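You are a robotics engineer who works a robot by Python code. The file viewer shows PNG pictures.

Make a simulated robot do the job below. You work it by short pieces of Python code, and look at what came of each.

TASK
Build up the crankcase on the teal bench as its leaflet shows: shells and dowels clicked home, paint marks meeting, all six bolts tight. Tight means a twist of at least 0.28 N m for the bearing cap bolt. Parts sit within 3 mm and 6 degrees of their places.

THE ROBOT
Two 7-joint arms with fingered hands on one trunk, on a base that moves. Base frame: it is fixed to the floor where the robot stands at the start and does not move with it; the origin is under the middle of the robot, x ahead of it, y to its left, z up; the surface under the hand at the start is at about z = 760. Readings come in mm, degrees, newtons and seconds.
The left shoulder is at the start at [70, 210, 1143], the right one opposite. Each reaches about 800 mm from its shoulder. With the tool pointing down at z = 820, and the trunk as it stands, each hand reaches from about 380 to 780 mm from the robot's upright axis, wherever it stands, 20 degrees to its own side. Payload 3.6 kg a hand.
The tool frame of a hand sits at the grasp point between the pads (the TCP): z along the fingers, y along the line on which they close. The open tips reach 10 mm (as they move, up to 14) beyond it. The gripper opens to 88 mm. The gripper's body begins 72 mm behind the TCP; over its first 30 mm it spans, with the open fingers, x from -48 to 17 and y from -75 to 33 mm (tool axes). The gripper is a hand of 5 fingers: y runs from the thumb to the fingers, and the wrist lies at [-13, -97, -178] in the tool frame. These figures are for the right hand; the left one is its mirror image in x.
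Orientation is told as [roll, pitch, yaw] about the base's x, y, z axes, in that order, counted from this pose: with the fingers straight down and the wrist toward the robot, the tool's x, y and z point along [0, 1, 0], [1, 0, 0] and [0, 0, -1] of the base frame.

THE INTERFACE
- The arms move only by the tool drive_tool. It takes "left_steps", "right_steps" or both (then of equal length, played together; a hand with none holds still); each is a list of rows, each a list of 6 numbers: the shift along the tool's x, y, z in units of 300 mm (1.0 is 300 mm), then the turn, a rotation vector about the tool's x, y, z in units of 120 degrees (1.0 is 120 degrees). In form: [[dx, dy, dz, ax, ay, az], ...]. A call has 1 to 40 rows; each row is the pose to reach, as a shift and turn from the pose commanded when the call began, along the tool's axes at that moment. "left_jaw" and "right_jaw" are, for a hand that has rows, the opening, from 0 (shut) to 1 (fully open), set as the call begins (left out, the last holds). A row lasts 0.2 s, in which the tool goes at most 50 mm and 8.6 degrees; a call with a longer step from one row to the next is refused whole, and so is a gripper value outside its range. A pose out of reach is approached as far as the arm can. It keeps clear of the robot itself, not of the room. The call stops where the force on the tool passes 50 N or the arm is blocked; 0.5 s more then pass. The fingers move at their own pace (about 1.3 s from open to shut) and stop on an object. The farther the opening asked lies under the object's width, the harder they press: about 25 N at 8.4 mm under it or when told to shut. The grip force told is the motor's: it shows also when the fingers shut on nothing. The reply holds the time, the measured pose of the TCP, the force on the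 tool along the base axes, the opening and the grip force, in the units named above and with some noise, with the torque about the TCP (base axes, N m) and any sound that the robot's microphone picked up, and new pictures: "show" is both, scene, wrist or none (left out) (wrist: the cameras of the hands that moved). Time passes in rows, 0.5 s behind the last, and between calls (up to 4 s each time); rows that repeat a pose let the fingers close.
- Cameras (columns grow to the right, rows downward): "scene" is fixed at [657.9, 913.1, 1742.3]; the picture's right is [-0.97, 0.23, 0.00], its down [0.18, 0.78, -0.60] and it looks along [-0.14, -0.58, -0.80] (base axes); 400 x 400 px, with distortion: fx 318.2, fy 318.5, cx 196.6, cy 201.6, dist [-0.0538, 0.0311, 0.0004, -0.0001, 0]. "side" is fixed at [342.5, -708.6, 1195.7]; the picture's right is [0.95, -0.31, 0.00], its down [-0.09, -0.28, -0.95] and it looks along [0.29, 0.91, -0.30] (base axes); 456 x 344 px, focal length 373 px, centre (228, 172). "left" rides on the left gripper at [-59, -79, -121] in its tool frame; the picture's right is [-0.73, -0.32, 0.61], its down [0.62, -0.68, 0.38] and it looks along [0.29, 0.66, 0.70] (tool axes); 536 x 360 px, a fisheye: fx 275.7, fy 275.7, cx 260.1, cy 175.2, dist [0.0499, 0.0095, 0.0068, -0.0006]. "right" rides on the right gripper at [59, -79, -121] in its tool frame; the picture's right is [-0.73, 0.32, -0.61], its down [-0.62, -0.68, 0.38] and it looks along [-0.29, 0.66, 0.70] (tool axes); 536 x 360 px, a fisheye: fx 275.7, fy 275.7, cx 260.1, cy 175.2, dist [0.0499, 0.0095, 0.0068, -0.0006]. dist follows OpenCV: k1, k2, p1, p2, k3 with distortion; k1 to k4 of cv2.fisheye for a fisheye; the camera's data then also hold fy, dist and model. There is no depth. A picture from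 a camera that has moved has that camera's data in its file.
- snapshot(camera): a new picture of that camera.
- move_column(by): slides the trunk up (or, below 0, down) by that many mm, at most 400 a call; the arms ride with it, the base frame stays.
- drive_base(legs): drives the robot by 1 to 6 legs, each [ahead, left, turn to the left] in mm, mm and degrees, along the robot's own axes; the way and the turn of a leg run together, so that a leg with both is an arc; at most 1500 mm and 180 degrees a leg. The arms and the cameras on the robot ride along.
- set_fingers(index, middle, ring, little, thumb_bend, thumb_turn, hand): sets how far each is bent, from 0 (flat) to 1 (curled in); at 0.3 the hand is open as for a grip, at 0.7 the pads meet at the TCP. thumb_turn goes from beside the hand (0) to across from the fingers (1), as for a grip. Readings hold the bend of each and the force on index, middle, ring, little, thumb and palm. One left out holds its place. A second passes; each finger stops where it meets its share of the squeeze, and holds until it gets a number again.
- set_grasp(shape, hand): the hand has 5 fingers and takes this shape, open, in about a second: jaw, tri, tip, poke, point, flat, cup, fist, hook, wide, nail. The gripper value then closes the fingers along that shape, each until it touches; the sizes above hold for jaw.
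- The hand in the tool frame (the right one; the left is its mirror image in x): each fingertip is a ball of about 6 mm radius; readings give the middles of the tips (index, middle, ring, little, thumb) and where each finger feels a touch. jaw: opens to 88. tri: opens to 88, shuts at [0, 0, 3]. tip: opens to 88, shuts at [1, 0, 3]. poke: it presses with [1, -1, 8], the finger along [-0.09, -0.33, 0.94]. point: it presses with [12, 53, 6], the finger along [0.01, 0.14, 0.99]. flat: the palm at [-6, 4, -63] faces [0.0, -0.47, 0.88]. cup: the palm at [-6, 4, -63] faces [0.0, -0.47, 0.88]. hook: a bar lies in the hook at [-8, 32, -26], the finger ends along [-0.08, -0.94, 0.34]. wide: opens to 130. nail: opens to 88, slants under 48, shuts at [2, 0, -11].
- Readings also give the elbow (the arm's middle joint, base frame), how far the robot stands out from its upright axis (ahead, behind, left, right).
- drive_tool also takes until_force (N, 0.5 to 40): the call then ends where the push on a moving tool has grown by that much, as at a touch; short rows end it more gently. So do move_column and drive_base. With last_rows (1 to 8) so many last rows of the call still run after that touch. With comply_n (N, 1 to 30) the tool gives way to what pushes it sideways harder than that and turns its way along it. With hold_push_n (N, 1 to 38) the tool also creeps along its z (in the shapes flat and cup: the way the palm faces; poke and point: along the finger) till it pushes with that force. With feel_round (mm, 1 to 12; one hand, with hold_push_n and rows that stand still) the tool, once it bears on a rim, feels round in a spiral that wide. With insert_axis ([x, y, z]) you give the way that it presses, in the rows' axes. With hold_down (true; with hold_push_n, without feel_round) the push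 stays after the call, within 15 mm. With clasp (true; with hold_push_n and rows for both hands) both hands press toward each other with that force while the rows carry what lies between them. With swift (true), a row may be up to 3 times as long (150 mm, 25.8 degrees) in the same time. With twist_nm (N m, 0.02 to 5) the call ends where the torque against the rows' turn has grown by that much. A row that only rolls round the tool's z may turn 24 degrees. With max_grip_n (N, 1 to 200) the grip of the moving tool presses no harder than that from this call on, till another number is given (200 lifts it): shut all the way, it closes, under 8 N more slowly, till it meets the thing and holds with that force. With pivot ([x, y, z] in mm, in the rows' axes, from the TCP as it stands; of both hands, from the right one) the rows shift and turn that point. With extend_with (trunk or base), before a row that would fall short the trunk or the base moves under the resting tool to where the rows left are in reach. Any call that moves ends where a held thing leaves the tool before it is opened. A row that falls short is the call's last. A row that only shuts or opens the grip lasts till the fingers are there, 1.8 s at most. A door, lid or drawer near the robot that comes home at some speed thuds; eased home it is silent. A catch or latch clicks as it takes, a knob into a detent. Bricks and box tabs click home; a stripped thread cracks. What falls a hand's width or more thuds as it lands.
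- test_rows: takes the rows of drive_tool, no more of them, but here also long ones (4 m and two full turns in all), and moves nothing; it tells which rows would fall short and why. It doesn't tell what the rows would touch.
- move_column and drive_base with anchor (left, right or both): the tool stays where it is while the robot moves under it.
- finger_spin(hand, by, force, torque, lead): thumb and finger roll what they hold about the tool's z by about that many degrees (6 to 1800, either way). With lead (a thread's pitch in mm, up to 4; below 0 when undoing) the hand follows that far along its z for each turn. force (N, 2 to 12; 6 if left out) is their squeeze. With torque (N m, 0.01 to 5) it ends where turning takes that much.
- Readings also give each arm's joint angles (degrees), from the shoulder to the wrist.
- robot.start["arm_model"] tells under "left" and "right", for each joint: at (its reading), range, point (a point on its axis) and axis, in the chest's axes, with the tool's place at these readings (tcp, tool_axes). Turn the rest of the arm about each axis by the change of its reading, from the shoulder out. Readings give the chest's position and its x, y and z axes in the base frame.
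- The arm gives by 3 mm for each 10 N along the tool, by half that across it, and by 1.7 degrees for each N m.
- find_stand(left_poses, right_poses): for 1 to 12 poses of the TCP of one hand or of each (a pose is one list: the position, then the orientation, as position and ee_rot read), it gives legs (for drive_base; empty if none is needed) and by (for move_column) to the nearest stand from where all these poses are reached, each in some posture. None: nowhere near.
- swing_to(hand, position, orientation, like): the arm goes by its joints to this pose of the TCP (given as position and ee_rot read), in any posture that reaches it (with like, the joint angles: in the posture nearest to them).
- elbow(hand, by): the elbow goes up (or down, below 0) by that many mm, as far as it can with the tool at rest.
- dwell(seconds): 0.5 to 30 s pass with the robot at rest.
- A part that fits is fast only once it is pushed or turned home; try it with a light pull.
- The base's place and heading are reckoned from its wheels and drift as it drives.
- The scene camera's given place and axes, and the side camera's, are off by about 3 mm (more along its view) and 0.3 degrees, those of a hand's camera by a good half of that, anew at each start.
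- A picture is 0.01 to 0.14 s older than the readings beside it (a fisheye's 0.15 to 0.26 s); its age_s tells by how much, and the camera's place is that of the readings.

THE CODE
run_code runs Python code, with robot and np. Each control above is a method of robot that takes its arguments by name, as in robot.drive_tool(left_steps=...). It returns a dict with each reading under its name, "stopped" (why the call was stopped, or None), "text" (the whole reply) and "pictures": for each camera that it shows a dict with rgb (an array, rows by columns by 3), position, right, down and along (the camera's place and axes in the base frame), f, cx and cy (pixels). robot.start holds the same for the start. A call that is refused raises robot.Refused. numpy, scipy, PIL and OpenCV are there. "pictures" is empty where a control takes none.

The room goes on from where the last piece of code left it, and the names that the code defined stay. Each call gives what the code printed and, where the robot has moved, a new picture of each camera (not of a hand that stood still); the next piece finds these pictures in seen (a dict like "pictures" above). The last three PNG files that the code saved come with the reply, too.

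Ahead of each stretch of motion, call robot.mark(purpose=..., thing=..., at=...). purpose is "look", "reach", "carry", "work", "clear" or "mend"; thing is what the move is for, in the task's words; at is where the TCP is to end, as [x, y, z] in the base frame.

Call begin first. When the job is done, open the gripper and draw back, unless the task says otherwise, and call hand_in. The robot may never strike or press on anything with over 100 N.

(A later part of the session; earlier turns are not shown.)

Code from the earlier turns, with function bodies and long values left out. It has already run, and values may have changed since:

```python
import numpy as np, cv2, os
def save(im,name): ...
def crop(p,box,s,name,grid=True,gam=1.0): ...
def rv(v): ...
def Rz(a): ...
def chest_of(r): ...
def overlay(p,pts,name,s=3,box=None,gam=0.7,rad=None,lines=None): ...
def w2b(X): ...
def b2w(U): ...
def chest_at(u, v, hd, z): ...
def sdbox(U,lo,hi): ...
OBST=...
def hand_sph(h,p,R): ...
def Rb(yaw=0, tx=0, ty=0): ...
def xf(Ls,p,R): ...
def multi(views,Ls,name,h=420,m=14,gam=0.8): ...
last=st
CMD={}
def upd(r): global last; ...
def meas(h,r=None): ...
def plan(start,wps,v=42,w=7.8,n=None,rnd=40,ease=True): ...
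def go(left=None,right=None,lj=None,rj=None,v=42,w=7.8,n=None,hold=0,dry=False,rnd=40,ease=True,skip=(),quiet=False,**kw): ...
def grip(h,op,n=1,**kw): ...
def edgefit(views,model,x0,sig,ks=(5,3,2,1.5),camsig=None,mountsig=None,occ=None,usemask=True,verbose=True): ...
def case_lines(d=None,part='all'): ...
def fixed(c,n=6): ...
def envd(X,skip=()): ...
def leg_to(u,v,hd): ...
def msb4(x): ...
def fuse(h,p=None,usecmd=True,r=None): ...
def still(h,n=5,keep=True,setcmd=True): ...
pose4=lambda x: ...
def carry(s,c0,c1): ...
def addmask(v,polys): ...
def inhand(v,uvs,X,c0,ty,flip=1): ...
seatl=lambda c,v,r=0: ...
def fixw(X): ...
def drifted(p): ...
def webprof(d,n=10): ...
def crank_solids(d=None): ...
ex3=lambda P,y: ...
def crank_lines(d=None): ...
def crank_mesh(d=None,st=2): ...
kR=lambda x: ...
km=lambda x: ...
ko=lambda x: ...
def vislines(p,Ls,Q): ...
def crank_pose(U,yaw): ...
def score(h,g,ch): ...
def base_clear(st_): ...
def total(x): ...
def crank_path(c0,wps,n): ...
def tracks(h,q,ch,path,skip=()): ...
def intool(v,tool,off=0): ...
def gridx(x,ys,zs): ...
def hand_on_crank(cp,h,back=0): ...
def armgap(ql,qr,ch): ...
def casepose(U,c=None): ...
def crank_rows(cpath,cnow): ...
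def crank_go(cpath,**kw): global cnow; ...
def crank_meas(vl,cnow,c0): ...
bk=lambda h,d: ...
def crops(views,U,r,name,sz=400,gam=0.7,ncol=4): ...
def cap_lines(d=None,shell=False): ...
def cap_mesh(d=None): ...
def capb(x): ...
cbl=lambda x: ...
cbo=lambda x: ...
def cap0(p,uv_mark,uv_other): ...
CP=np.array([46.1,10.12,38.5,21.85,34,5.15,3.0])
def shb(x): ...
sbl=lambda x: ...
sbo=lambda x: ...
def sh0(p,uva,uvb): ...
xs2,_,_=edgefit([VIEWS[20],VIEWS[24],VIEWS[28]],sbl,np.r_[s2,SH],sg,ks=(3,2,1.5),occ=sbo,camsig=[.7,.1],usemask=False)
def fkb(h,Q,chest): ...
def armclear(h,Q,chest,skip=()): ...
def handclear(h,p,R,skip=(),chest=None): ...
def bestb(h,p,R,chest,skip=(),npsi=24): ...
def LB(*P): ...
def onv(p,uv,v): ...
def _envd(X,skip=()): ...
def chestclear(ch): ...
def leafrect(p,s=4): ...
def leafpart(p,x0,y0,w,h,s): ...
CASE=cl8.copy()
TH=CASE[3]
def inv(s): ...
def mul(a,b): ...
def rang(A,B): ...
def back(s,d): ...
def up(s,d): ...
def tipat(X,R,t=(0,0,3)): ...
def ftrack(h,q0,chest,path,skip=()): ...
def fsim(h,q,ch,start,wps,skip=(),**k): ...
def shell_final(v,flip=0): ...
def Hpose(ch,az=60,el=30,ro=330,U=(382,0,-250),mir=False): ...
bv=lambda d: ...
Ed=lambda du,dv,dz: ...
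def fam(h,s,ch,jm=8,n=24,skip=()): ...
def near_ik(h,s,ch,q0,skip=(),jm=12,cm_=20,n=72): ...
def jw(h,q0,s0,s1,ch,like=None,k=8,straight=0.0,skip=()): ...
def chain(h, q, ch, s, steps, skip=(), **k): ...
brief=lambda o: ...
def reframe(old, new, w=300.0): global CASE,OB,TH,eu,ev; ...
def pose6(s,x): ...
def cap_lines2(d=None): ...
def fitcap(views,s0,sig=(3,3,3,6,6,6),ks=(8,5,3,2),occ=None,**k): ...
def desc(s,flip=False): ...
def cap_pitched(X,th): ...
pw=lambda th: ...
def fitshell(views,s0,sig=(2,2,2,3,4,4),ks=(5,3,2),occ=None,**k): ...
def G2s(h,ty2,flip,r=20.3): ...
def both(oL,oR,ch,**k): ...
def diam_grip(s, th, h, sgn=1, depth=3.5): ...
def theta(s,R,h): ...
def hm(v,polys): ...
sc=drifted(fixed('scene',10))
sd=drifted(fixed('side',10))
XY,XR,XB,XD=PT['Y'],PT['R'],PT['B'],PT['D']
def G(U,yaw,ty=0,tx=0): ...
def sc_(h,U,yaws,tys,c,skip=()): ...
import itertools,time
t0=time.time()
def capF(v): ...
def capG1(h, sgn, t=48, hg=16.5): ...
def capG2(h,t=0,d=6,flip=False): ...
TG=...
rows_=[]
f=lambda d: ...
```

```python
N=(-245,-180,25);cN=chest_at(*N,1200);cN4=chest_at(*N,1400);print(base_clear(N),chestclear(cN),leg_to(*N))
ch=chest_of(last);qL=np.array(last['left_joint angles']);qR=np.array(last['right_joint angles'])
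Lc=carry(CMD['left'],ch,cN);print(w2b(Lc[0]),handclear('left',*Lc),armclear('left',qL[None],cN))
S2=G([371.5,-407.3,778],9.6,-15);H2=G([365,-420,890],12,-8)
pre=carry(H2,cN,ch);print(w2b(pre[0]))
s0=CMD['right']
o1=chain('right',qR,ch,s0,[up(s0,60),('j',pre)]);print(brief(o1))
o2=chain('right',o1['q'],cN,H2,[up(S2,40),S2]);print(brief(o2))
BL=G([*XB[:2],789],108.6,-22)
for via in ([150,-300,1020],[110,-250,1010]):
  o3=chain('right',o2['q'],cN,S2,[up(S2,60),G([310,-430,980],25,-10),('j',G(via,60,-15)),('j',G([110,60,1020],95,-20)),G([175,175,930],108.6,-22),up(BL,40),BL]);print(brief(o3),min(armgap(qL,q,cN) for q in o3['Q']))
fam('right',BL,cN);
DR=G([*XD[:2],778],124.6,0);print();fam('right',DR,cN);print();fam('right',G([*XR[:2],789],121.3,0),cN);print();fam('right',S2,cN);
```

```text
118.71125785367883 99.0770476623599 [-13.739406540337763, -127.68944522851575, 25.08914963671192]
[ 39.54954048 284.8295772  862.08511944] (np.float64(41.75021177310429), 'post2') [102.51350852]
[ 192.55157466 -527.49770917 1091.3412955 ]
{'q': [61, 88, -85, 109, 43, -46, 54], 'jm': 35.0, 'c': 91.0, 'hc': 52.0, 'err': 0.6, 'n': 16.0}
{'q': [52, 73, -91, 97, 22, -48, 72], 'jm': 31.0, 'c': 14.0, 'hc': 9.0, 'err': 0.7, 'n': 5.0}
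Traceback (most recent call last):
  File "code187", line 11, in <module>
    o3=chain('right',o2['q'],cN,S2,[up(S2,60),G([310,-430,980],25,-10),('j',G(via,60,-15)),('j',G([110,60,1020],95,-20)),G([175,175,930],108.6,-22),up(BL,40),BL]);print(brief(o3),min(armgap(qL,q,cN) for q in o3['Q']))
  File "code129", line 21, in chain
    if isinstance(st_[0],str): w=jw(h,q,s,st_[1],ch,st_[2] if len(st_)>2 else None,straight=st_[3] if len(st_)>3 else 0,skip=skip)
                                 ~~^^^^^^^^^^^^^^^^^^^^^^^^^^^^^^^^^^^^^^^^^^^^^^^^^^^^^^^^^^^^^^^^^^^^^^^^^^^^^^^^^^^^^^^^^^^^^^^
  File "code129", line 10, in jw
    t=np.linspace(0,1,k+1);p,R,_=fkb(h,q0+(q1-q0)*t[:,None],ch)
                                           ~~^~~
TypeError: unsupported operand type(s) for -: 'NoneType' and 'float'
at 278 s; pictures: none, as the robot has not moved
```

```python
for z in (1200,1240,1280):
  cN=chest_at(*N,z);print('trunk',z)
  pre=carry(H2,cN,ch);o1=chain('right',qR,ch,s0,[up(s0,60),('j',pre)]);o2=chain('right',o1['q'],cN,H2,[up(S2,40),S2]);print(brief(o1),brief(o2))
  for tx in (0,-15):
    o3=chain('right',o2['q'],cN,S2,[G([365,-415,840],12,-12),G([290,-440,930],25,-10),G([200,-330,960],50,-12,tx),G([190,-50,965],85,-18,tx),G([180,150,950],105,-22),up(BL,50),BL]);print(brief(o3),min(armgap(qL,q,cN) for q in o3['Q']))
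cN=chest_at(*N,1200)
print(o3['Q'].round())
fam('right',BL,cN);
DR=G([*XD[:2],778],124.6,0);print();fam('right',DR,cN);print();fam('right',G([*XR[:2],789],121.3,0),cN);print();fam('right',S2,cN);
```

```text
trunk 1200
{'q': [61, 88, -85, 109, 43, -46, 54], 'jm': 35.0, 'c': 91.0, 'hc': 52.0, 'err': 0.6, 'n': 16.0} {'q': [52, 73, -91, 97, 22, -48, 72], 'jm': 31.0, 'c': 14.0, 'hc': 9.0, 'err': 0.7, 'n': 5.0}
{'q': [60, -1, -90, 57, 59, -33, -26], 'jm': 0.0, 'c': 21.0, 'hc': 6.0, 'err': 33.1, 'n': 25.0} 128.82456343441834
{'q': [69, -2, -107, 57, 68, -24, -17], 'jm': 0.0, 'c': 21.0, 'hc': 6.0, 'err': 52.7, 'n': 25.0} 128.7824097004269
trunk 1240
{'q': [56, 85, -86, 105, 37, -42, 60], 'jm': 39.0, 'c': 91.0, 'hc': 52.0, 'err': 0.5, 'n': 16.0} {'q': [47, 69, -90, 90, 18, -44, 76], 'jm': 34.0, 'c': 14.0, 'hc': 9.0, 'err': 0.7, 'n': 5.0}
{'q': [57, -5, -92, 47, 64, -27, -33], 'jm': 0.0, 'c': 21.0, 'hc': 6.0, 'err': 5.8, 'n': 25.0} 130.44385700561102
{'q': [67, -7, -115, 47, 79, -17, -25], 'jm': 0.0, 'c': 21.0, 'hc': 6.0, 'err': 10.6, 'n': 25.0} 130.38246780754113
trunk 1280
{'q': [50, 81, -85, 101, 31, -39, 65], 'jm': 40.0, 'c': 91.0, 'hc': 52.0, 'err': 0.5, 'n': 16.0} {'q': [42, 63, -87, 82, 14, -41, 79], 'jm': 37.0, 'c': 14.0, 'hc': 9.0, 'err': 0.6, 'n': 5.0}
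{'q': [53, -11, -92, 31, 79, -22, -53], 'jm': 3.0, 'c': 21.0, 'hc': 6.0, 'err': 0.8, 'n': 25.0} 133.29776417840299
{'q': [59, -13, -111, 31, 99, -16, -53], 'jm': 4.0, 'c': 21.0, 'hc': 6.0, 'err': 0.6, 'n': 25.0} 133.24104993995564
[[  43.   67.  -87.   86.   16.  -41.   77.]
 [  46.   74.  -87.   95.   20.  -40.   73.]
 [  47.   82.  -87.  104.   21.  -38.   69.]
 [  47.   90.  -87.  112.   23.  -35.   65.]
 [  47.   97.  -87.  120.   20.  -31.   64.]
 [  48.  100.  -91.  127.    8.  -29.   71.]
 [  50.  101.  -95.  132.   -6.  -29.   77.]
 [  51.  101. -100.  137.  -18.  -29.   82.]
 [  51.   97. -100.  140.  -21.  -31.   79.]
 [  51.   90.  -97.  140.  -14.  -34.   71.]
 [  52.   83.  -96.  139.   -8.  -37.   63.]
 [  55.   76.  -95.  137.   -2.  -39.   57.]
 [  57.   68.  -95.  135.    3.  -40.   51.]
 [  61.   61.  -96.  131.    7.  -41.   47.]
 [  64.   53.  -97.  126.   12.  -40.   42.]
 [  68.   45.  -99.  121.   18.  -41.   38.]
 [  72.   36. -101.  114.   24.  -41.   34.]
 [  76.   27. -104.  106.   31.  -39.   29.]
 [  79.   18. -107.   97.   40.  -37.   23.]
 [  81.    9. -110.   85.   50.  -32.   15.]
 [  79.    3. -114.   74.   56.  -26.    8.]
 [  75.   -2. -118.   62.   64.  -20.   -1.]
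 [  70.   -8. -122.   48.   84.  -14.  -22.]
 [  63.  -11. -116.   37.   95.  -15.  -42.]
 [  59.  -13. -111.   31.   99.  -16.  -53.]]
    [  82  -10 -134   57   84   -9   -5] elbow [ 361. -139.  -59.]
    [  77   -5 -122   57   76  -17  -10] elbow [ 359. -158.  -83.]
    [  70   -2 -109   57   69  -24  -17] elbow [ 352. -171. -110.]
    [ 64  -1 -96  57  62 -30 -23] elbow [ 341. -178. -138.]
    [ 57  -1 -82  57  55 -36 -30] elbow [ 325. -178. -165.]
    [ 50  -3 -69  57  47 -42 -38] elbow [ 307. -170. -189.]
    [  70   -2 -109   57 -111   24  163] elbow [ 352. -171. -110.]
    [  64   -1  -96   57 -118   30  157] elbow [ 341. -178. -138.]
    [  57   -1  -82   57 -125   36  150] elbow [ 325. -178. -165.]
    [  50   -3  -69   57 -133   42  142] elbow [ 307. -170. -189.]

    [  89   22 -137   98  135  -14  -70] elbow [ 359. -309.  -24.]
    [  80   29 -123   98  108  -24  -51] elbow [ 340. -340.  -64.]
    [  68   34 -107   98   94  -35  -46] elbow [ 315. -360. -108.]
    [ 55  36 -89  98  85 -47 -46] elbow [ 285. -366. -153.]
    [ 41  34 -71  98  77 -58 -49] elbow [ 254. -358. -196.]
    [ 30  29 -55  98  69 -69 -53] elbow [ 222. -338. -235.]
    [  89   22 -137   98  -45   14  110] elbow [ 359. -309.  -24.]
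    [  80   29 -123   98  -72   24  129] elbow [ 340. -340.  -64.]
    [  68   34 -107   98  -86   35  134] elbow [ 315. -360. -108.]
    [ 55  36 -89  98 -95  47 134] elbow [ 285. -366. -153.]
    [  41   34  -71   98 -103   58  131] elbow [ 254. -358. -196.]
    [  30   29  -55   98 -111   69  127] elbow [ 222. -338. -235.]

    [  66   80 -107   86  133  -58 -117] elbow [ 137. -509.  -40.]
    [  15   77  -45   86  119  -67 -110] elbow [ 110. -506.  -79.]
    [  66   80 -107   86  -47   58   63] elbow [ 137. -509.  -40.]
    [ 15  77 -45  86 -61  67  70] elbow [ 110. -506.  -79.]

    [  6   8  28  97   0 -67 -17] elbow [ 125. -270. -297.]
    [  86   69 -133   97   22  -43   88] elbow [ 197. -489.  -29.]
    [ 55  73 -94  97  23 -47  73] elbow [ 162. -497.  -68.]
    [ 22  70 -52  97  22 -52  59] elbow [ 131. -491. -112.]
    [  5  61 -26  97  20 -56  45] elbow [ 107. -474. -156.]
    [ -1  51 -11  97  17 -59  33] elbow [  92. -446. -198.]
    [ -3  40   1  97  14 -62  20] elbow [  86. -409. -236.]
    [ -1  29  10  97  10 -65   8] elbow [  90. -365. -266.]
at 278 s; pictures: none, as the robot has not moved
```

```python
for N in ((-245,-180,25),(-265,-160,25),(-275,-150,25)):
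 for z in (1220,1250):
  cN=chest_at(*N,z);print(N,'trunk',z)
  pre=carry(H2,cN,ch);o1=chain('right',qR,ch,s0,[up(s0,60),('j',pre)]);o2=chain('right',o1['q'],cN,H2,[up(S2,40),S2])
  o3=chain('right',o2['q'],cN,S2,[G([365,-418,840],14,-12),G([300,-430,900],50,0),G([190,-350,905],90,0),G([170,-180,930],100,0),G([170,0,950],105,-10),G([180,150,930],108,-22),up(BL,50),BL]);print('  ',brief(o3),o3['Q'][:,3].max().round())
  o4=chain('right',o3['q'],cN,BL,[up(BL,50),G([180,150,930],108,-22),G([160,30,965],118,-5),up(DR,120),DR]);print('  ',brief(o4),o4['Q'][:,3].max().round())
  RD=G([*XR[:2],789],121.3,0)
  o5=chain('right',o4['q'],cN,DR,[up(DR,40),G([125,-200,840],122,0),G([125,-340,870],121,0),G([200,-420,860],121,0),up(RD,40),RD]);print('  ',brief(o5),o5['Q'][:,3].max().round())
```

```text
(-245, -180, 25) trunk 1220
   {'q': [60, -2, -93, 53, 62, -29, -28], 'jm': 17.0, 'c': 23.0, 'hc': 4.0, 'err': 0.5, 'n': 28.0} 127.0
   {'q': [55, 34, -93, 95, 86, -43, -49], 'jm': 22.0, 'c': 16.0, 'hc': 7.0, 'err': 0.3, 'n': 13.0} 109.0
   {'q': [51, 78, -92, 83, 131, -59, -117], 'jm': 20.0, 'c': 26.0, 'hc': 7.0, 'err': 0.3, 'n': 14.0} 123.0
(-245, -180, 25) trunk 1250
   {'q': [57, -6, -94, 44, 67, -25, -36], 'jm': 17.0, 'c': 23.0, 'hc': 4.0, 'err': 0.9, 'n': 28.0} 125.0
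   {'q': [54, 32, -95, 90, 89, -40, -53], 'jm': 20.0, 'c': 16.0, 'hc': 7.0, 'err': 0.3, 'n': 13.0} 106.0
   {'q': [49, 74, -94, 77, 134, -57, -122], 'jm': 22.0, 'c': 26.0, 'hc': 7.0, 'err': 0.5, 'n': 14.0} 120.0
(-265, -160, 25) trunk 1220
   {'q': [61, 1, -95, 55, 66, -28, -31], 'jm': 21.0, 'c': 23.0, 'hc': 4.0, 'err': 0.6, 'n': 28.0} 123.0
   {'q': [57, 37, -94, 94, 92, -42, -55], 'jm': 26.0, 'c': 16.0, 'hc': 7.0, 'err': 1.0, 'n': 13.0} 108.0
   {'q': [53, 76, -93, 75, 134, -63, -122], 'jm': 16.0, 'c': 26.0, 'hc': 7.0, 'err': 0.7, 'n': 14.0} 119.0
(-265, -160, 25) trunk 1250
   {'q': [59, -2, -96, 47, 72, -24, -38], 'jm': 21.0, 'c': 23.0, 'hc': 4.0, 'err': 0.5, 'n': 28.0} 121.0
   {'q': [56, 35, -98, 89, 95, -39, -59], 'jm': 23.0, 'c': 16.0, 'hc': 7.0, 'err': 0.3, 'n': 13.0} 106.0
   {'q': [51, 72, -96, 69, 137, -61, -126], 'jm': 18.0, 'c': 26.0, 'hc': 7.0, 'err': 0.3, 'n': 14.0} 115.0
(-275, -150, 25) trunk 1220
   {'q': [61, 3, -94, 56, 68, -28, -33], 'jm': 23.0, 'c': 23.0, 'hc': 4.0, 'err': 0.8, 'n': 28.0} 121.0
   {'q': [57, 39, -94, 94, 94, -43, -58], 'jm': 28.0, 'c': 16.0, 'hc': 7.0, 'err': 1.0, 'n': 13.0} 108.0
   {'q': [52, 75, -92, 71, 134, -66, -124], 'jm': 13.0, 'c': 26.0, 'hc': 7.0, 'err': 0.7, 'n': 14.0} 117.0
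(-275, -150, 25) trunk 1250
   {'q': [59, 0, -96, 48, 74, -23, -40], 'jm': 23.0, 'c': 23.0, 'hc': 4.0, 'err': 0.6, 'n': 28.0} 119.0
   {'q': [56, 36, -98, 88, 98, -39, -63], 'jm': 25.0, 'c': 16.0, 'hc': 7.0, 'err': 0.4, 'n': 13.0} 105.0
   {'q': [51, 71, -95, 65, 138, -64, -128], 'jm': 16.0, 'c': 26.0, 'hc': 7.0, 'err': 0.3, 'n': 14.0} 113.0
at 278 s; pictures: none, as the robot has not moved
```

```python
N=(-255,-170,25);cN=chest_at(*N,1230);ch=chest_of(last)
s0=CMD['right'];pre=carry(H2,cN,ch)
o1=chain('right',np.array(last['right_joint angles']),ch,s0,[up(s0,70),('j',pre)]);print(brief(o1))
robot.mark(purpose='reach',thing='silver shell',at=[float(a) for a in H2[0]])
r=go(right=[up(s0,25)]+o1['W'],rj=0.0,rnd=25)
def drive(st_):
    c0=chest_of(last);r=upd(robot.drive_base(legs=[leg_to(*st_)]));print(r['stopped'],r['robot x, y, heading'],r['clock']);c1=chest_of(r)
    for h in ('left','right'): CMD[h]=carry(CMD[h],c0,c1);CMD[h]=fuse(h)
    return r
def column(z):
    c0=chest_of(last);r=upd(robot.move_column(by=float(z-c0[0][2])));print(r['stopped'],r['chest position'],r['clock']);c1=chest_of(r)
    for h in ('left','right'): CMD[h]=carry(CMD[h],c0,c1);CMD[h]=fuse(h)
    return r
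drive(N);print(w2b(meas('right')[0]),w2b(meas('left')[0]))
va=still('right');vb=still('left')
LF=lambda x=(0,0,0):[b2w(np.array([[148,-325,762],[299,-325,1023],[299,101,1023],[148,101,762],[148,-325,762]])+[x[0],x[1],0])]
dl=lambda L,n=30:[np.vstack([np.linspace(a,b,n) for a,b in zip(l[:-1],l[1:])]) for l in L]
overlay(va,None,'a.png',2,lines=dl(LF())+cbl(XR)+sbl(xs2[:5]));overlay(vb,None,'b.png',2,lines=dl(LF())+cbl(XB)+xf(case_lines(None,'all'),CASE[:3],Rz(CASE[3])))
```

```text
{'q': [57, 86, -85, 104, 41, -41, 55], 'jm': 40.0, 'c': 91.0, 'hc': 52.0, 'err': 0.6, 'n': 16.0}
t 282.3 stopped: None
right pos [ 768.2 -191.  1060.5] bench [ 195.4 -540.2 1060.5] rot [-7.8, 0.0, -0.6] F [-0.3, 0.4, -0.1] T [0.01, 0.0, 0.0] w 0.0 gf 5.5 ff [0.0, 0.0, 0.0, 0.0, 0.0, 0.0] 
   q [50.8, 86.5, -79.1, 104.2, 40.5, -40.9, 55.5] clear 216.0 wall
   right joints allow a turn about the tool's z of : [50.0, -20.0]
None [249.3, 73.1, 37.3] 284.2
[ 363.14967661 -419.37807075 1060.4       ] [  30.68260404  296.4217446  1061.        ]
at 285 s; pictures: scene, right, left, side, a.png, b.png
```

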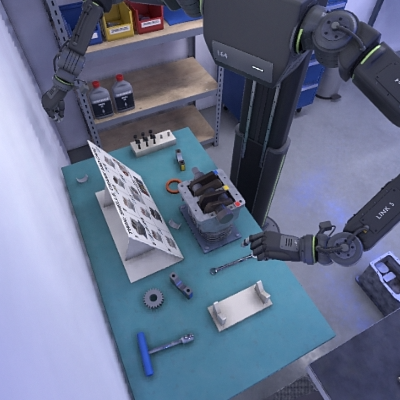

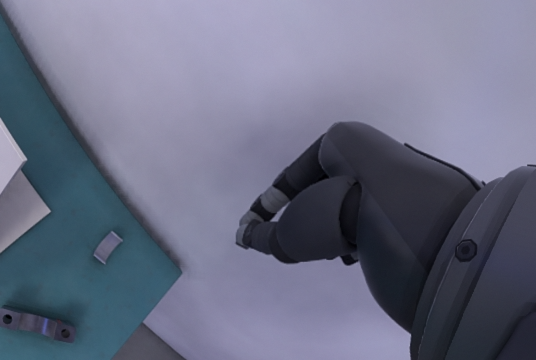

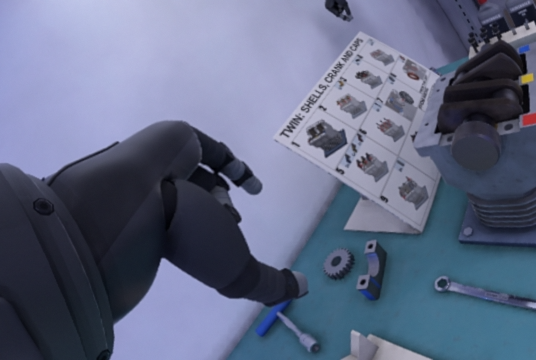

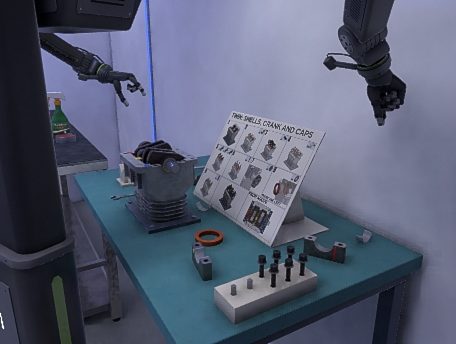

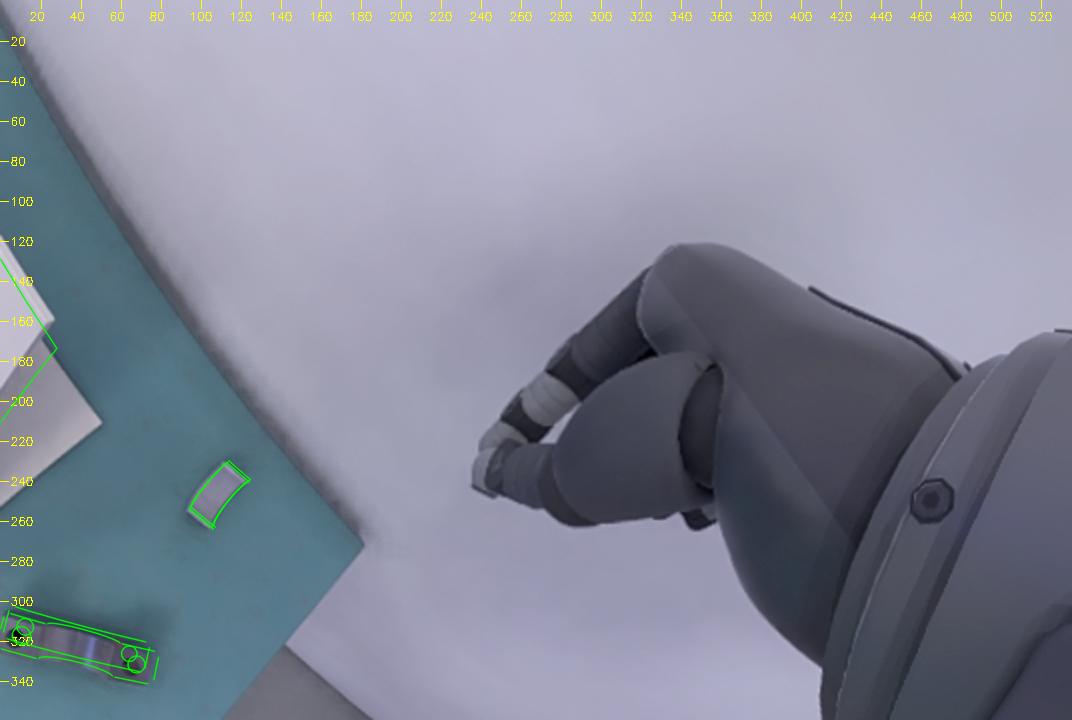

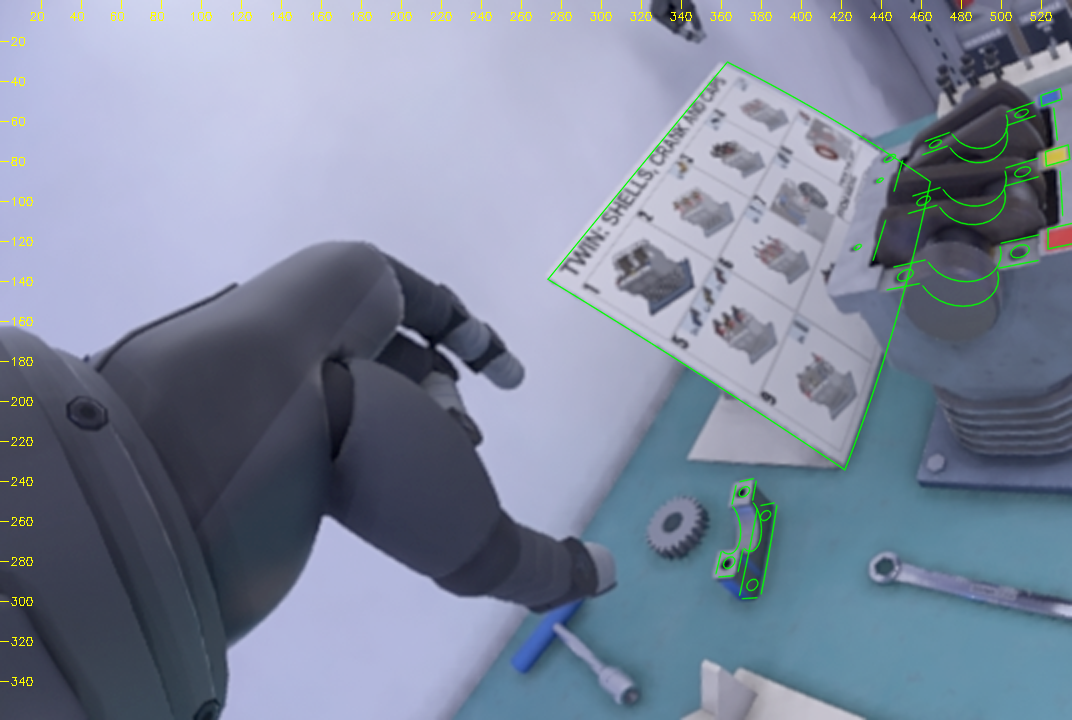

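```python
x2=edgefit([va],sbl,np.r_[xs2[:2],760,xs2[3],0],[5,5,0,4,0],ks=(6,4,2),occ=sbo)[0]
column(1230)
S2=G([x2[0],x2[1],778],x2[3]+180,-15)
r=go(right=[back(S2,40)],rj=0.70,v=25)
v1=still('right');addmask(v1,[])
x2=edgefit([v1],sbl,x2,[4,4,0,4,3],ks=(6,4,2),occ=sbo)[0]
multi([v1],sbl(x2),'a.png');overlay(v1,None,'b.png',2,lines=dl(LF()))
```

```text
fit [ 369.18 -406.34  760.   -169.41    0.  ] sd [0.3  0.17 0.   0.68 0.  ] [(97, 0.16)]
None [251.2, 75.1, 1232.3] 287.4
t 288.9 stopped: None
right pos [904.2 -12.2 816.4] bench [ 366.6 -394.7  816.4] rot [-14.7, 0.0, 23.1] F [0.3, 0.1, 0.0] T [0.08, 0.04, 0.05] w 63.1 gf 0.1 ff [0.0, 0.0, 0.0, 0.0, 0.0, 0.1] 
   q [42.6, 73.8, -77.9, 97.2, 23.2, -47.7, 66.7] clear -0.0 leaf
   right joints allow a turn about the tool's z of : [40.0, -30.0]
fit [ 371.35 -407.73  760.   -170.23   -1.6 ] sd [0.15 0.14 0.   0.52 0.88] [(84, 0.41)]
at 289 s; pictures: scene, right, left, side, a.png, b.png
```

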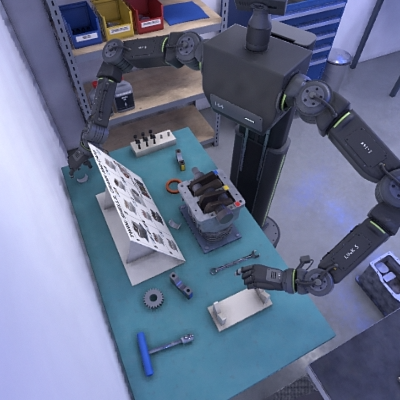

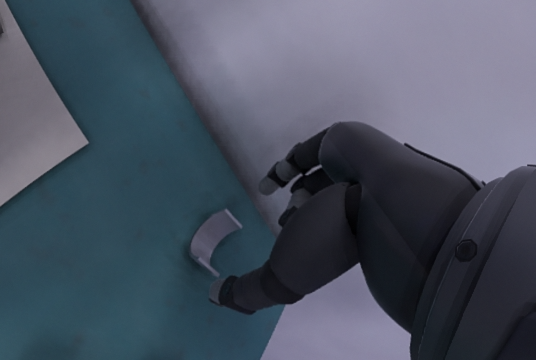

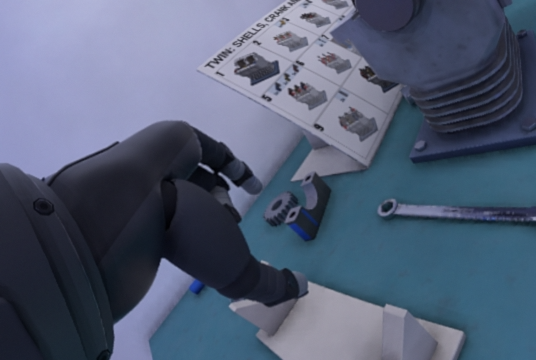

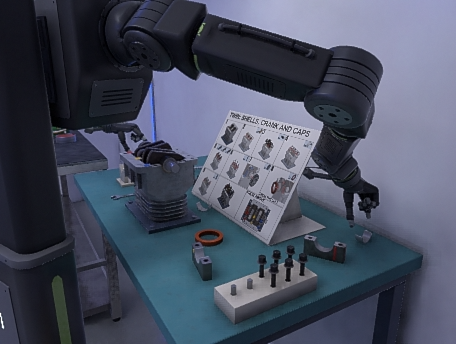

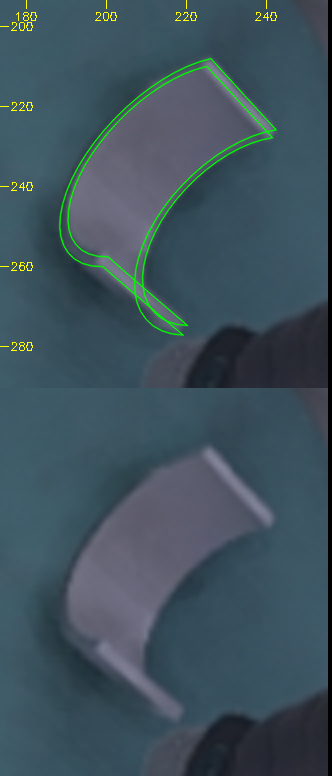

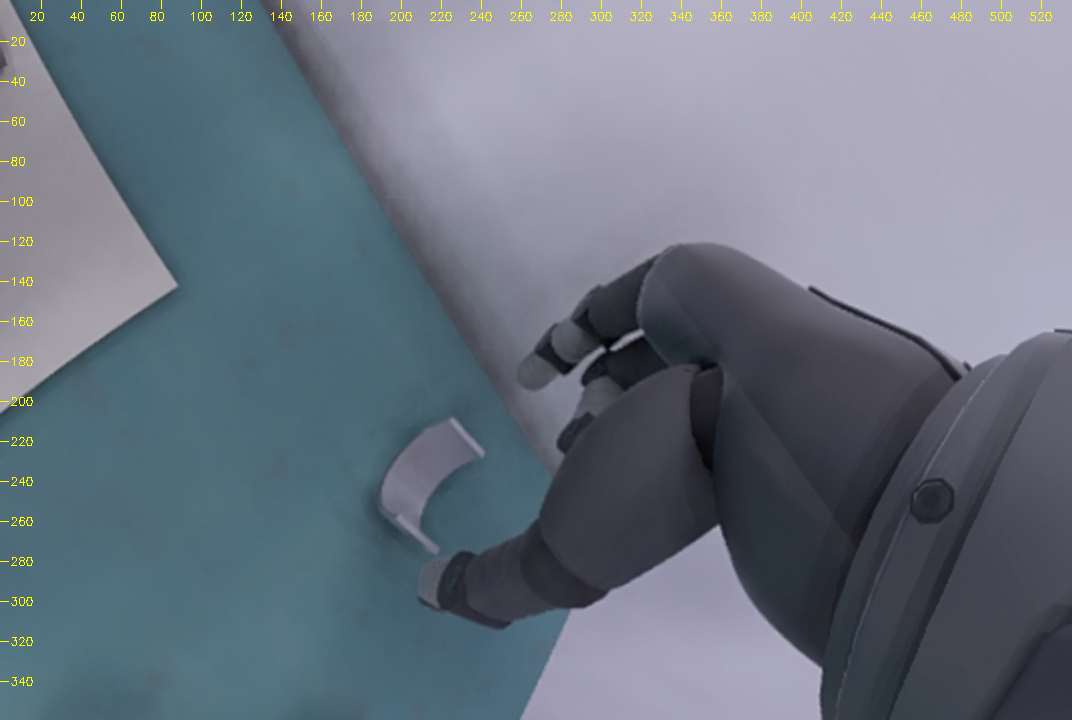

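```python
sd2=fixed('side',10);sc2=fixed('scene',10)
a=crop(sd,(190,100,400,260),4,None,gam=.7);b=crop(sd2,(190,100,400,260),4,None,gam=.7);save(np.hstack([a,b]),'a.png')
a=crop(sc,(55,110,185,290),4,None,gam=.7);b=crop(sc2,(55,110,185,290),4,None,gam=.7);save(np.hstack([a,b]),'b.png')
print(last['right_mean force'],last['right_torque'])
X,r_=hand_sph('right',*CMD['right']);print(np.c_[w2b(X)[:4].round(),(envd(X)['leaf']-r_)[:4].round()])
S2=G([x2[0],x2[1],778],x2[3]+180,-15);X,r_=hand_sph('right',*S2);print(np.c_[w2b(X)[:4].round(),(envd(X)['leaf']-r_)[:4].round()])
```

```text
[0.74, -0.5, 0.13] [0.02, 0.06, 0.02]
[[ 266. -381.  993.    7.]
 [ 300. -386.  951.   29.]
 [ 315. -388.  932.   43.]
 [ 273. -324.  920.    2.]]
[[ 270. -390.  956.   16.]
 [ 304. -396.  913.   50.]
 [ 319. -399.  895.   66.]
 [ 278. -333.  882.   26.]]
at 289 s; pictures: a.png, b.png
```

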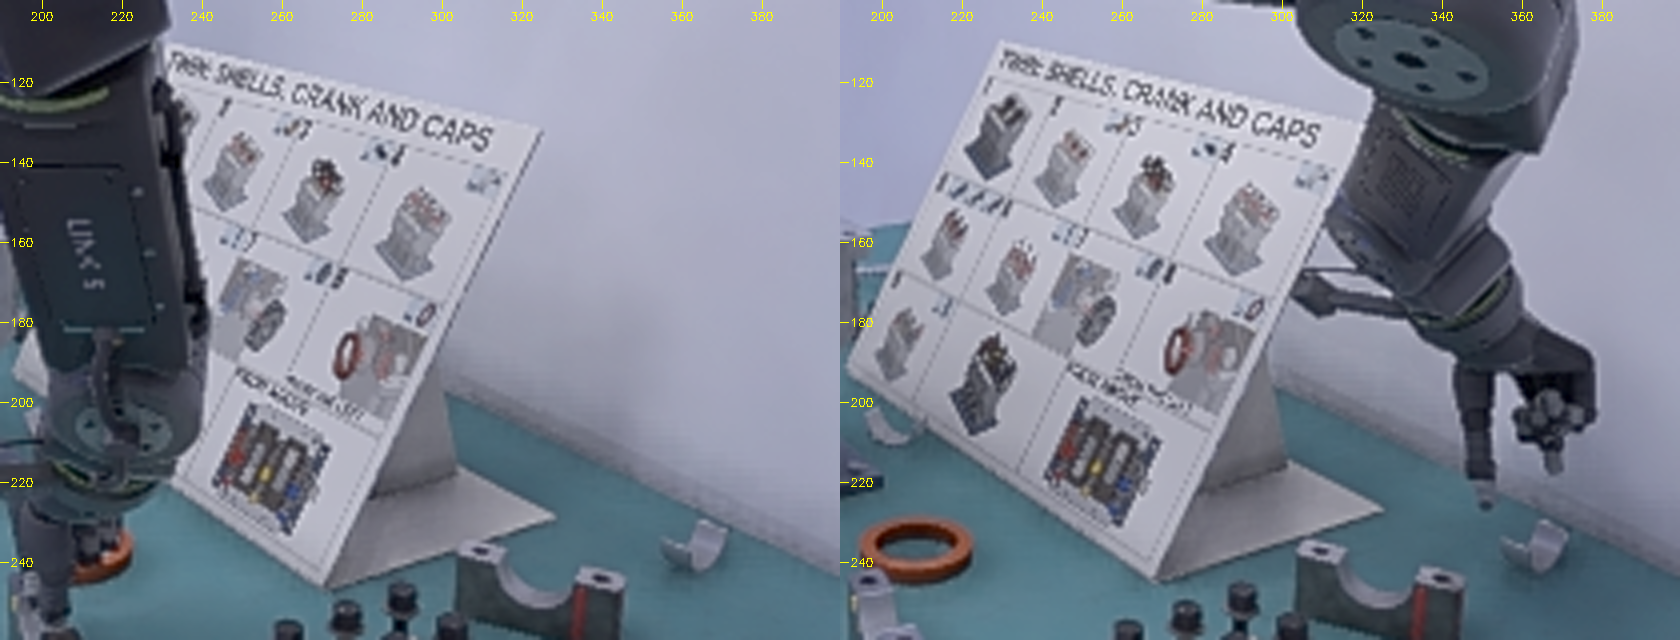

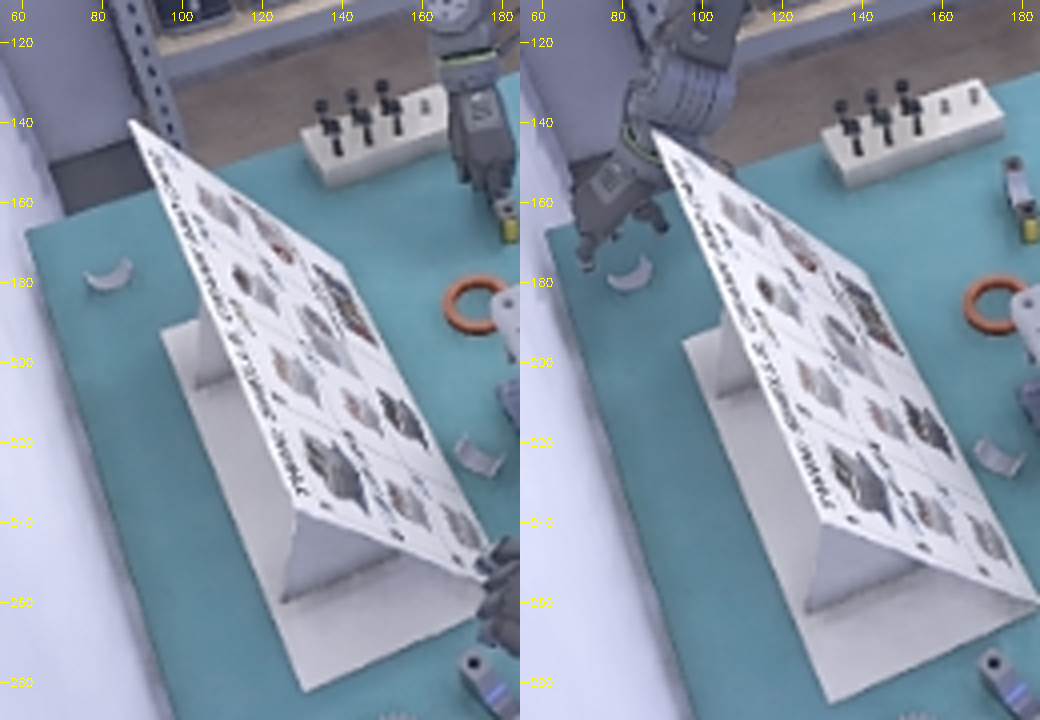

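```python
def LFp(x): # leaflet outline and foot, shifted by x=(du,dv,dyaw)
    P=np.array([[148,-325,762],[299,-325,1023],[299,101,1023],[148,101,762],[148,-325,762]],float)
    return [b2w((P-[220,-110,0])@Rz(x[2]).T+[220+x[0],-110+x[1],0])]
A=[drifted(sc),drifted(sd)];B=[drifted(sc2),drifted(sd2)]
xa=edgefit(A,lambda x:dl(LFp(x),12),[0,0,0],[8,8,2],ks=(4,3,2))[0];xb_=edgefit(B,lambda x:dl(LFp(x),12),[0,6,0],[8,8,2],ks=(4,3,2))[0]
vb2=still('left');xc=edgefit([vb],lambda x:dl(LFp(x),12),[0,0,0],[8,8,2],ks=(5,3,2))[0];xd_=edgefit([vb2],lambda x:dl(LFp(x),12),[0,6,0],[8,8,2],ks=(6,4,2))[0]
p,R=CMD['right'];pts=np.array([[59,-79,-121],[63,-89,-131],[67,-98,-141],[-13,-97,-178]])@R.T+p
overlay(B[1],pts,'a.png',7,(270,100,400,250),rad=[14,14,14,40])
p,R=CMD['left'];pts=np.array([[-59,-79,-121],[-63,-89,-131],[-67,-98,-141],[13,-97,-178]])@R.T+p
overlay(B[0],pts,'b.png',8,(225,235,345,320),rad=[14,14,14,40]);overlay(vb2,None,'c.png',2,lines=dl(LFp(xd_)))
```

```text
fit [-3.9  -2.29  0.7 ] sd [0.54 0.92 0.17] [(44, 0.3), (40, 0.71)]
fit [-0.09 13.34  0.95] sd [0.52 0.88 0.15] [(44, 0.28), (44, 0.83)]
fit [ 4.68 -2.89  0.79] sd [0.9  0.79 0.17] [(41, 0.31)]
fit [7.92 3.52 0.44] sd [1.59 0.95 0.5 ] [(24, 0.16)]
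at 289 s; pictures: a.png, b.png, c.png
```

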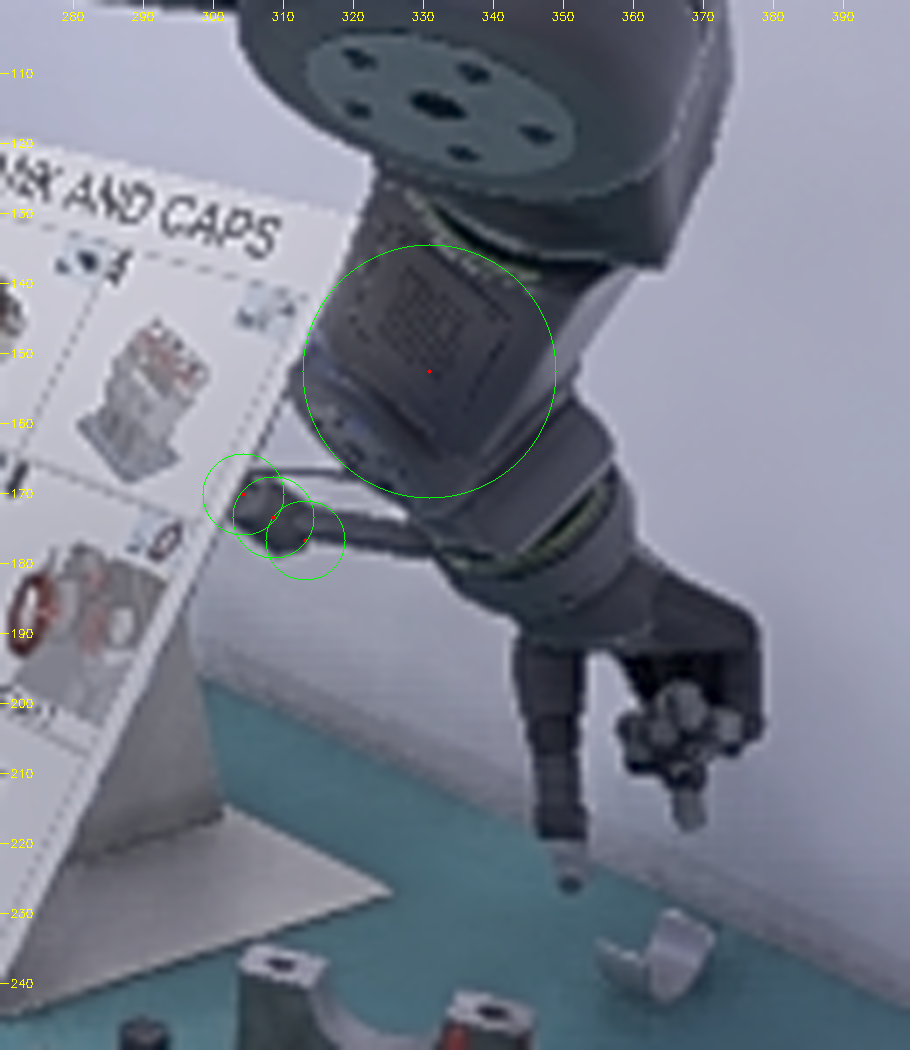

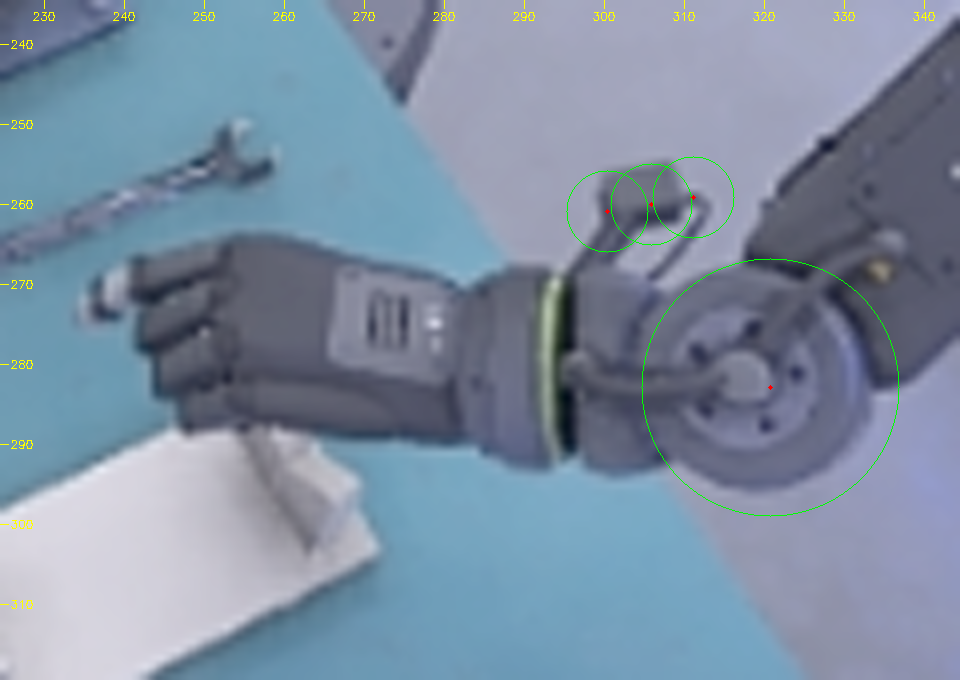

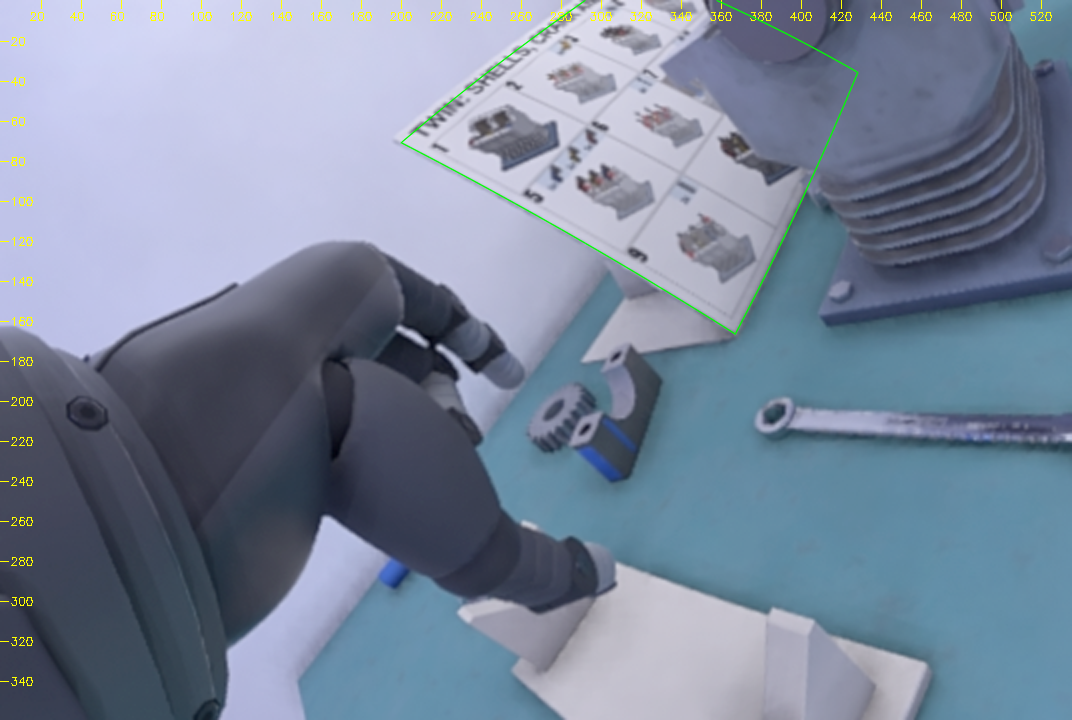

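```python
LO=np.array([2.,11,0])
def envd(X,skip=()):
    U=w2b(X);D={'wall':449-U[:,0],'bench':sdbox(U,[-150,-512,700],[442,525,760])};V=U-LO
    e=np.array([151,0,261.]);Ln=np.linalg.norm(e);e/=Ln;nn=np.array([e[2],0,-e[0]]);o=np.array([148,0,762.])
    D['leaf']=sdbox(np.c_[(V-o)@e,V[:,1],(V-o)@nn],[0,-325,-2],[Ln+3,101,5])
    for k,(lo,hi) in OBST.items():
        if k not in skip: D[k]=sdbox(U,lo,hi)
    dd=np.maximum((V[:,[0,2]]-[331,765])@np.array([0.94,0.34]),-(V[:,[0,2]]-[148,762])@np.array([.866,-.5]))
    for k,v0 in (('sup1',15),('sup2',-235)):
        dv=np.abs(V[:,1]-v0)-5;D[k]=np.hypot(np.maximum(dd,0),np.maximum(dv,0))+np.minimum(np.maximum(dd,dv),0)
    return D
def hand_sph(h,p,R):
    sg=1 if h=='right' else -1
    pts=np.array([[-13,-97,-178],[-13,-64,-134],[-13,-50,-115],[63,-88,-131],[-5,-30,-92],[-25,-30,-92],[-2,-5,-78],[-30,-5,-78],[0,18,-60],[-30,18,-60],[0,-35,-65],[0,-25,-35],[0,28,-35],[-30,28,-35],[35,-70,-118]],float)
    rad=np.array([48,36,36,23,24,24,20,20,15,15,14,10,10,10.,8]);pts[:,0]*=sg
    return p+pts@R.T,rad
OBST['case']=([-86,-86,915],[86,86,934]);OBST['case2']=([-78,-86,760],[78,86,920])
def hcs(h,g,skip=()):
    X,r=hand_sph(h,*g);D=envd(X,skip);o=sorted([(round(float((v-r).min()),1),k,int((v-r).argmin())) for k,v in D.items()])[:3];return o
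print('now',hcs('right',CMD['right']))
for ty in (-15,-20,-24): print(ty,hcs('right',G([x2[0],x2[1],778],x2[3]+180,ty)),hcs('right',G([x2[0],x2[1],792],x2[3]+180,ty)))
for ty in (-20,-24,-28,-32): print(ty,hcs('right',G([*XB[:2],787],108.6,ty)),hcs('right',G([*XB[:2],820],108.6,ty)),hcs('right',G([*XB[:2],880],108.6,ty)),bestb('right',*G([*XB[:2],787],108.6,ty),chest_of(last)))
for ty in (-8,-4,0,4,8): print(ty,hcs('right',G([*XD[:2],778],124.6,ty)))
```

```text
now [(-12.2, 'leaf', 3), (40.8, 'wall', 13), (67.0, 'sup2', 3)]
-15 [(13.1, 'leaf', 3), (36.8, 'wall', 13), (44.4, 'bench', 11)] [(6.8, 'leaf', 3), (36.8, 'wall', 13), (58.4, 'bench', 11)]
-20 [(13.3, 'leaf', 0), (37.5, 'wall', 13), (43.4, 'bench', 11)] [(6.4, 'leaf', 3), (37.5, 'wall', 13), (57.4, 'bench', 11)]
-24 [(1.5, 'leaf', 0), (38.0, 'wall', 13), (42.4, 'bench', 11)] [(1.5, 'leaf', 0), (38.0, 'wall', 13), (56.4, 'bench', 11)]
-20 [(3.3, 'leaf', 2), (24.3, 'case', 3), (25.8, 'case2', 3)] [(17.8, 'case', 3), (18.7, 'leaf', 2), (26.0, 'case2', 3)] [(41.6, 'case', 3), (47.8, 'leaf', 2), (55.6, 'crk', 3)] (np.float64(10.4), 20, 11, array([  77.,  -10., -136.,   49.,  -61.,    8.,  139.]))
-24 [(7.4, 'leaf', 2), (19.2, 'case2', 3), (23.5, 'case', 3)] [(11.2, 'case', 3), (19.2, 'case2', 3), (23.2, 'leaf', 2)] [(31.6, 'case', 3), (47.5, 'case2', 3), (47.7, 'crk', 3)] (np.float64(14.4), 28, 17, array([  72.,   -6., -123.,   53.,   71.,  -13.,   -8.]))
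-28 [(11.5, 'leaf', 2), (13.1, 'case2', 3), (25.5, 'case', 3)] [(5.8, 'case', 3), (13.1, 'case2', 3), (27.6, 'leaf', 2)] [(21.5, 'case', 3), (37.4, 'case2', 3), (41.1, 'crk', 3)] (np.float64(14.6), 28, 23, array([ 59.,  -0., -97.,  56.,  48., -25., -17.]))
-32 [(7.5, 'case2', 3), (15.4, 'leaf', 2), (16.2, 'case', 0)] [(4.0, 'case', 3), (7.5, 'case2', 3), (30.2, 'leaf', 10)] [(11.4, 'case', 3), (27.3, 'case2', 3), (35.5, 'crk', 3)] (np.float64(8.6), 16, 23, array([ 58.,   0., -97.,  58.,  36., -25.,  -8.]))
-8 [(8.1, 'case2', 8), (25.0, 'case', 2), (33.4, 'leaf', 11)]
-4 [(11.7, 'case2', 8), (28.0, 'leaf', 0), (31.5, 'case', 2)]
0 [(14.6, 'case2', 12), (18.8, 'leaf', 0), (38.2, 'case', 2)]
4 [(9.2, 'leaf', 0), (16.8, 'case2', 12), (37.5, 'sup1', 13)]
8 [(-0.8, 'leaf', 0), (19.0, 'case2', 12), (34.3, 'sup1', 13)]
at 289 s; pictures: none, as the robot has not moved
```

```python
yw=x2[3]+180
S2=G([x2[0],x2[1],778],yw,-20);S2=(S2[0]+S2[1]@[-.4,.8,0],S2[1])
W=[G([x2[0],x2[1]-3,798],yw,-15),S2]
print([hcs('right',w_)[0] for w_ in plan(CMD['right'],W,v=12,rnd=8)])
robot.mark(purpose='reach',thing='silver shell',at=[float(a) for a in S2[0]])
r=go(right=W,v=14,rnd=8)
r=grip('right',0.33,max_grip_n=8)
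v1=still('right');addmask(v1,[])
sH,Ls,_=fitshell([v1],shb(x2),sig=(1.5,1.5,.7,2,4,3));desc(sH);G1=mul(inv(v1['tool']),sH);print(G1[0]);multi([v1],Ls,'a.png')
```

```text
[(-8.6, 'leaf', 3), (-1.2, 'leaf', 3), (5.3, 'leaf', 3), (9.2, 'leaf', 3), (12.4, 'leaf', 3), (13.6, 'leaf', 0)]
t 290.9 stopped: None
right pos [910.9 -22.5 780.5] bench [ 370.9 -406.2  780.5] rot [-20.1, 0.0, 22.1] F [0.3, -0.5, 0.7] T [0.01, 0.03, 0.01] w 63.1 gf 0.1 ff [0.1, 0.1, 0.1, 0.0, 0.0, 0.1] 
   q [43.3, 68.5, -83.0, 90.3, 17.2, -49.4, 70.1] clear 10.0 leaf
   right joints allow a turn about the tool's z of : [40.0, -30.0]
t 292.3 stopped: None
right pos [910.8 -22.2 780.3] bench [ 370.9 -405.9  780.3] rot [-20.2, 0.0, 22.0] F [0.2, 0.1, 0.0] T [0.01, 0.01, -0.04] w 37.2 gf 8.5 ff [7.3, 0.1, 0.1, 0.0, 7.3, 0.1] 
   q [43.3, 68.5, -83.0, 90.3, 17.1, -49.4, 70.1] clear 10.0 leaf
   tips [[-0.2, 23.0, 3.2], [-6.8, -2.9, -45.0], [-21.2, -5.6, -51.2], [-29.6, -7.8, -55.9], [0.8, -26.6, 1.3]] bend [0.54, 0.97, 0.98, 1.0, 0.52, 1.0]
   left_mean force : [-0.1, -0.1, -0.03]
   right_mean force : [-0.12, 0.06, 0.18]
   right_touch : [[-0.1, 20.1, 2.6], None, None, None, [0.1, -22.3, 1.4]]
   right joints allow a turn about the tool's z of : [40.0, -30.0]
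fit [ 0.69 -0.78  0.05  2.76 -0.12 -0.8 ] sd [0.45 0.49 0.61 0.92 1.64 0.66] [(54, 0.35)]
[ 370.5 -407.1  781.9] yaw,pitch,roll [-171.    -1.7    2.8]
[-0.76127604 -1.01166072 -0.6358995 ]
at 293 s; pictures: scene, right, side, a.png
```

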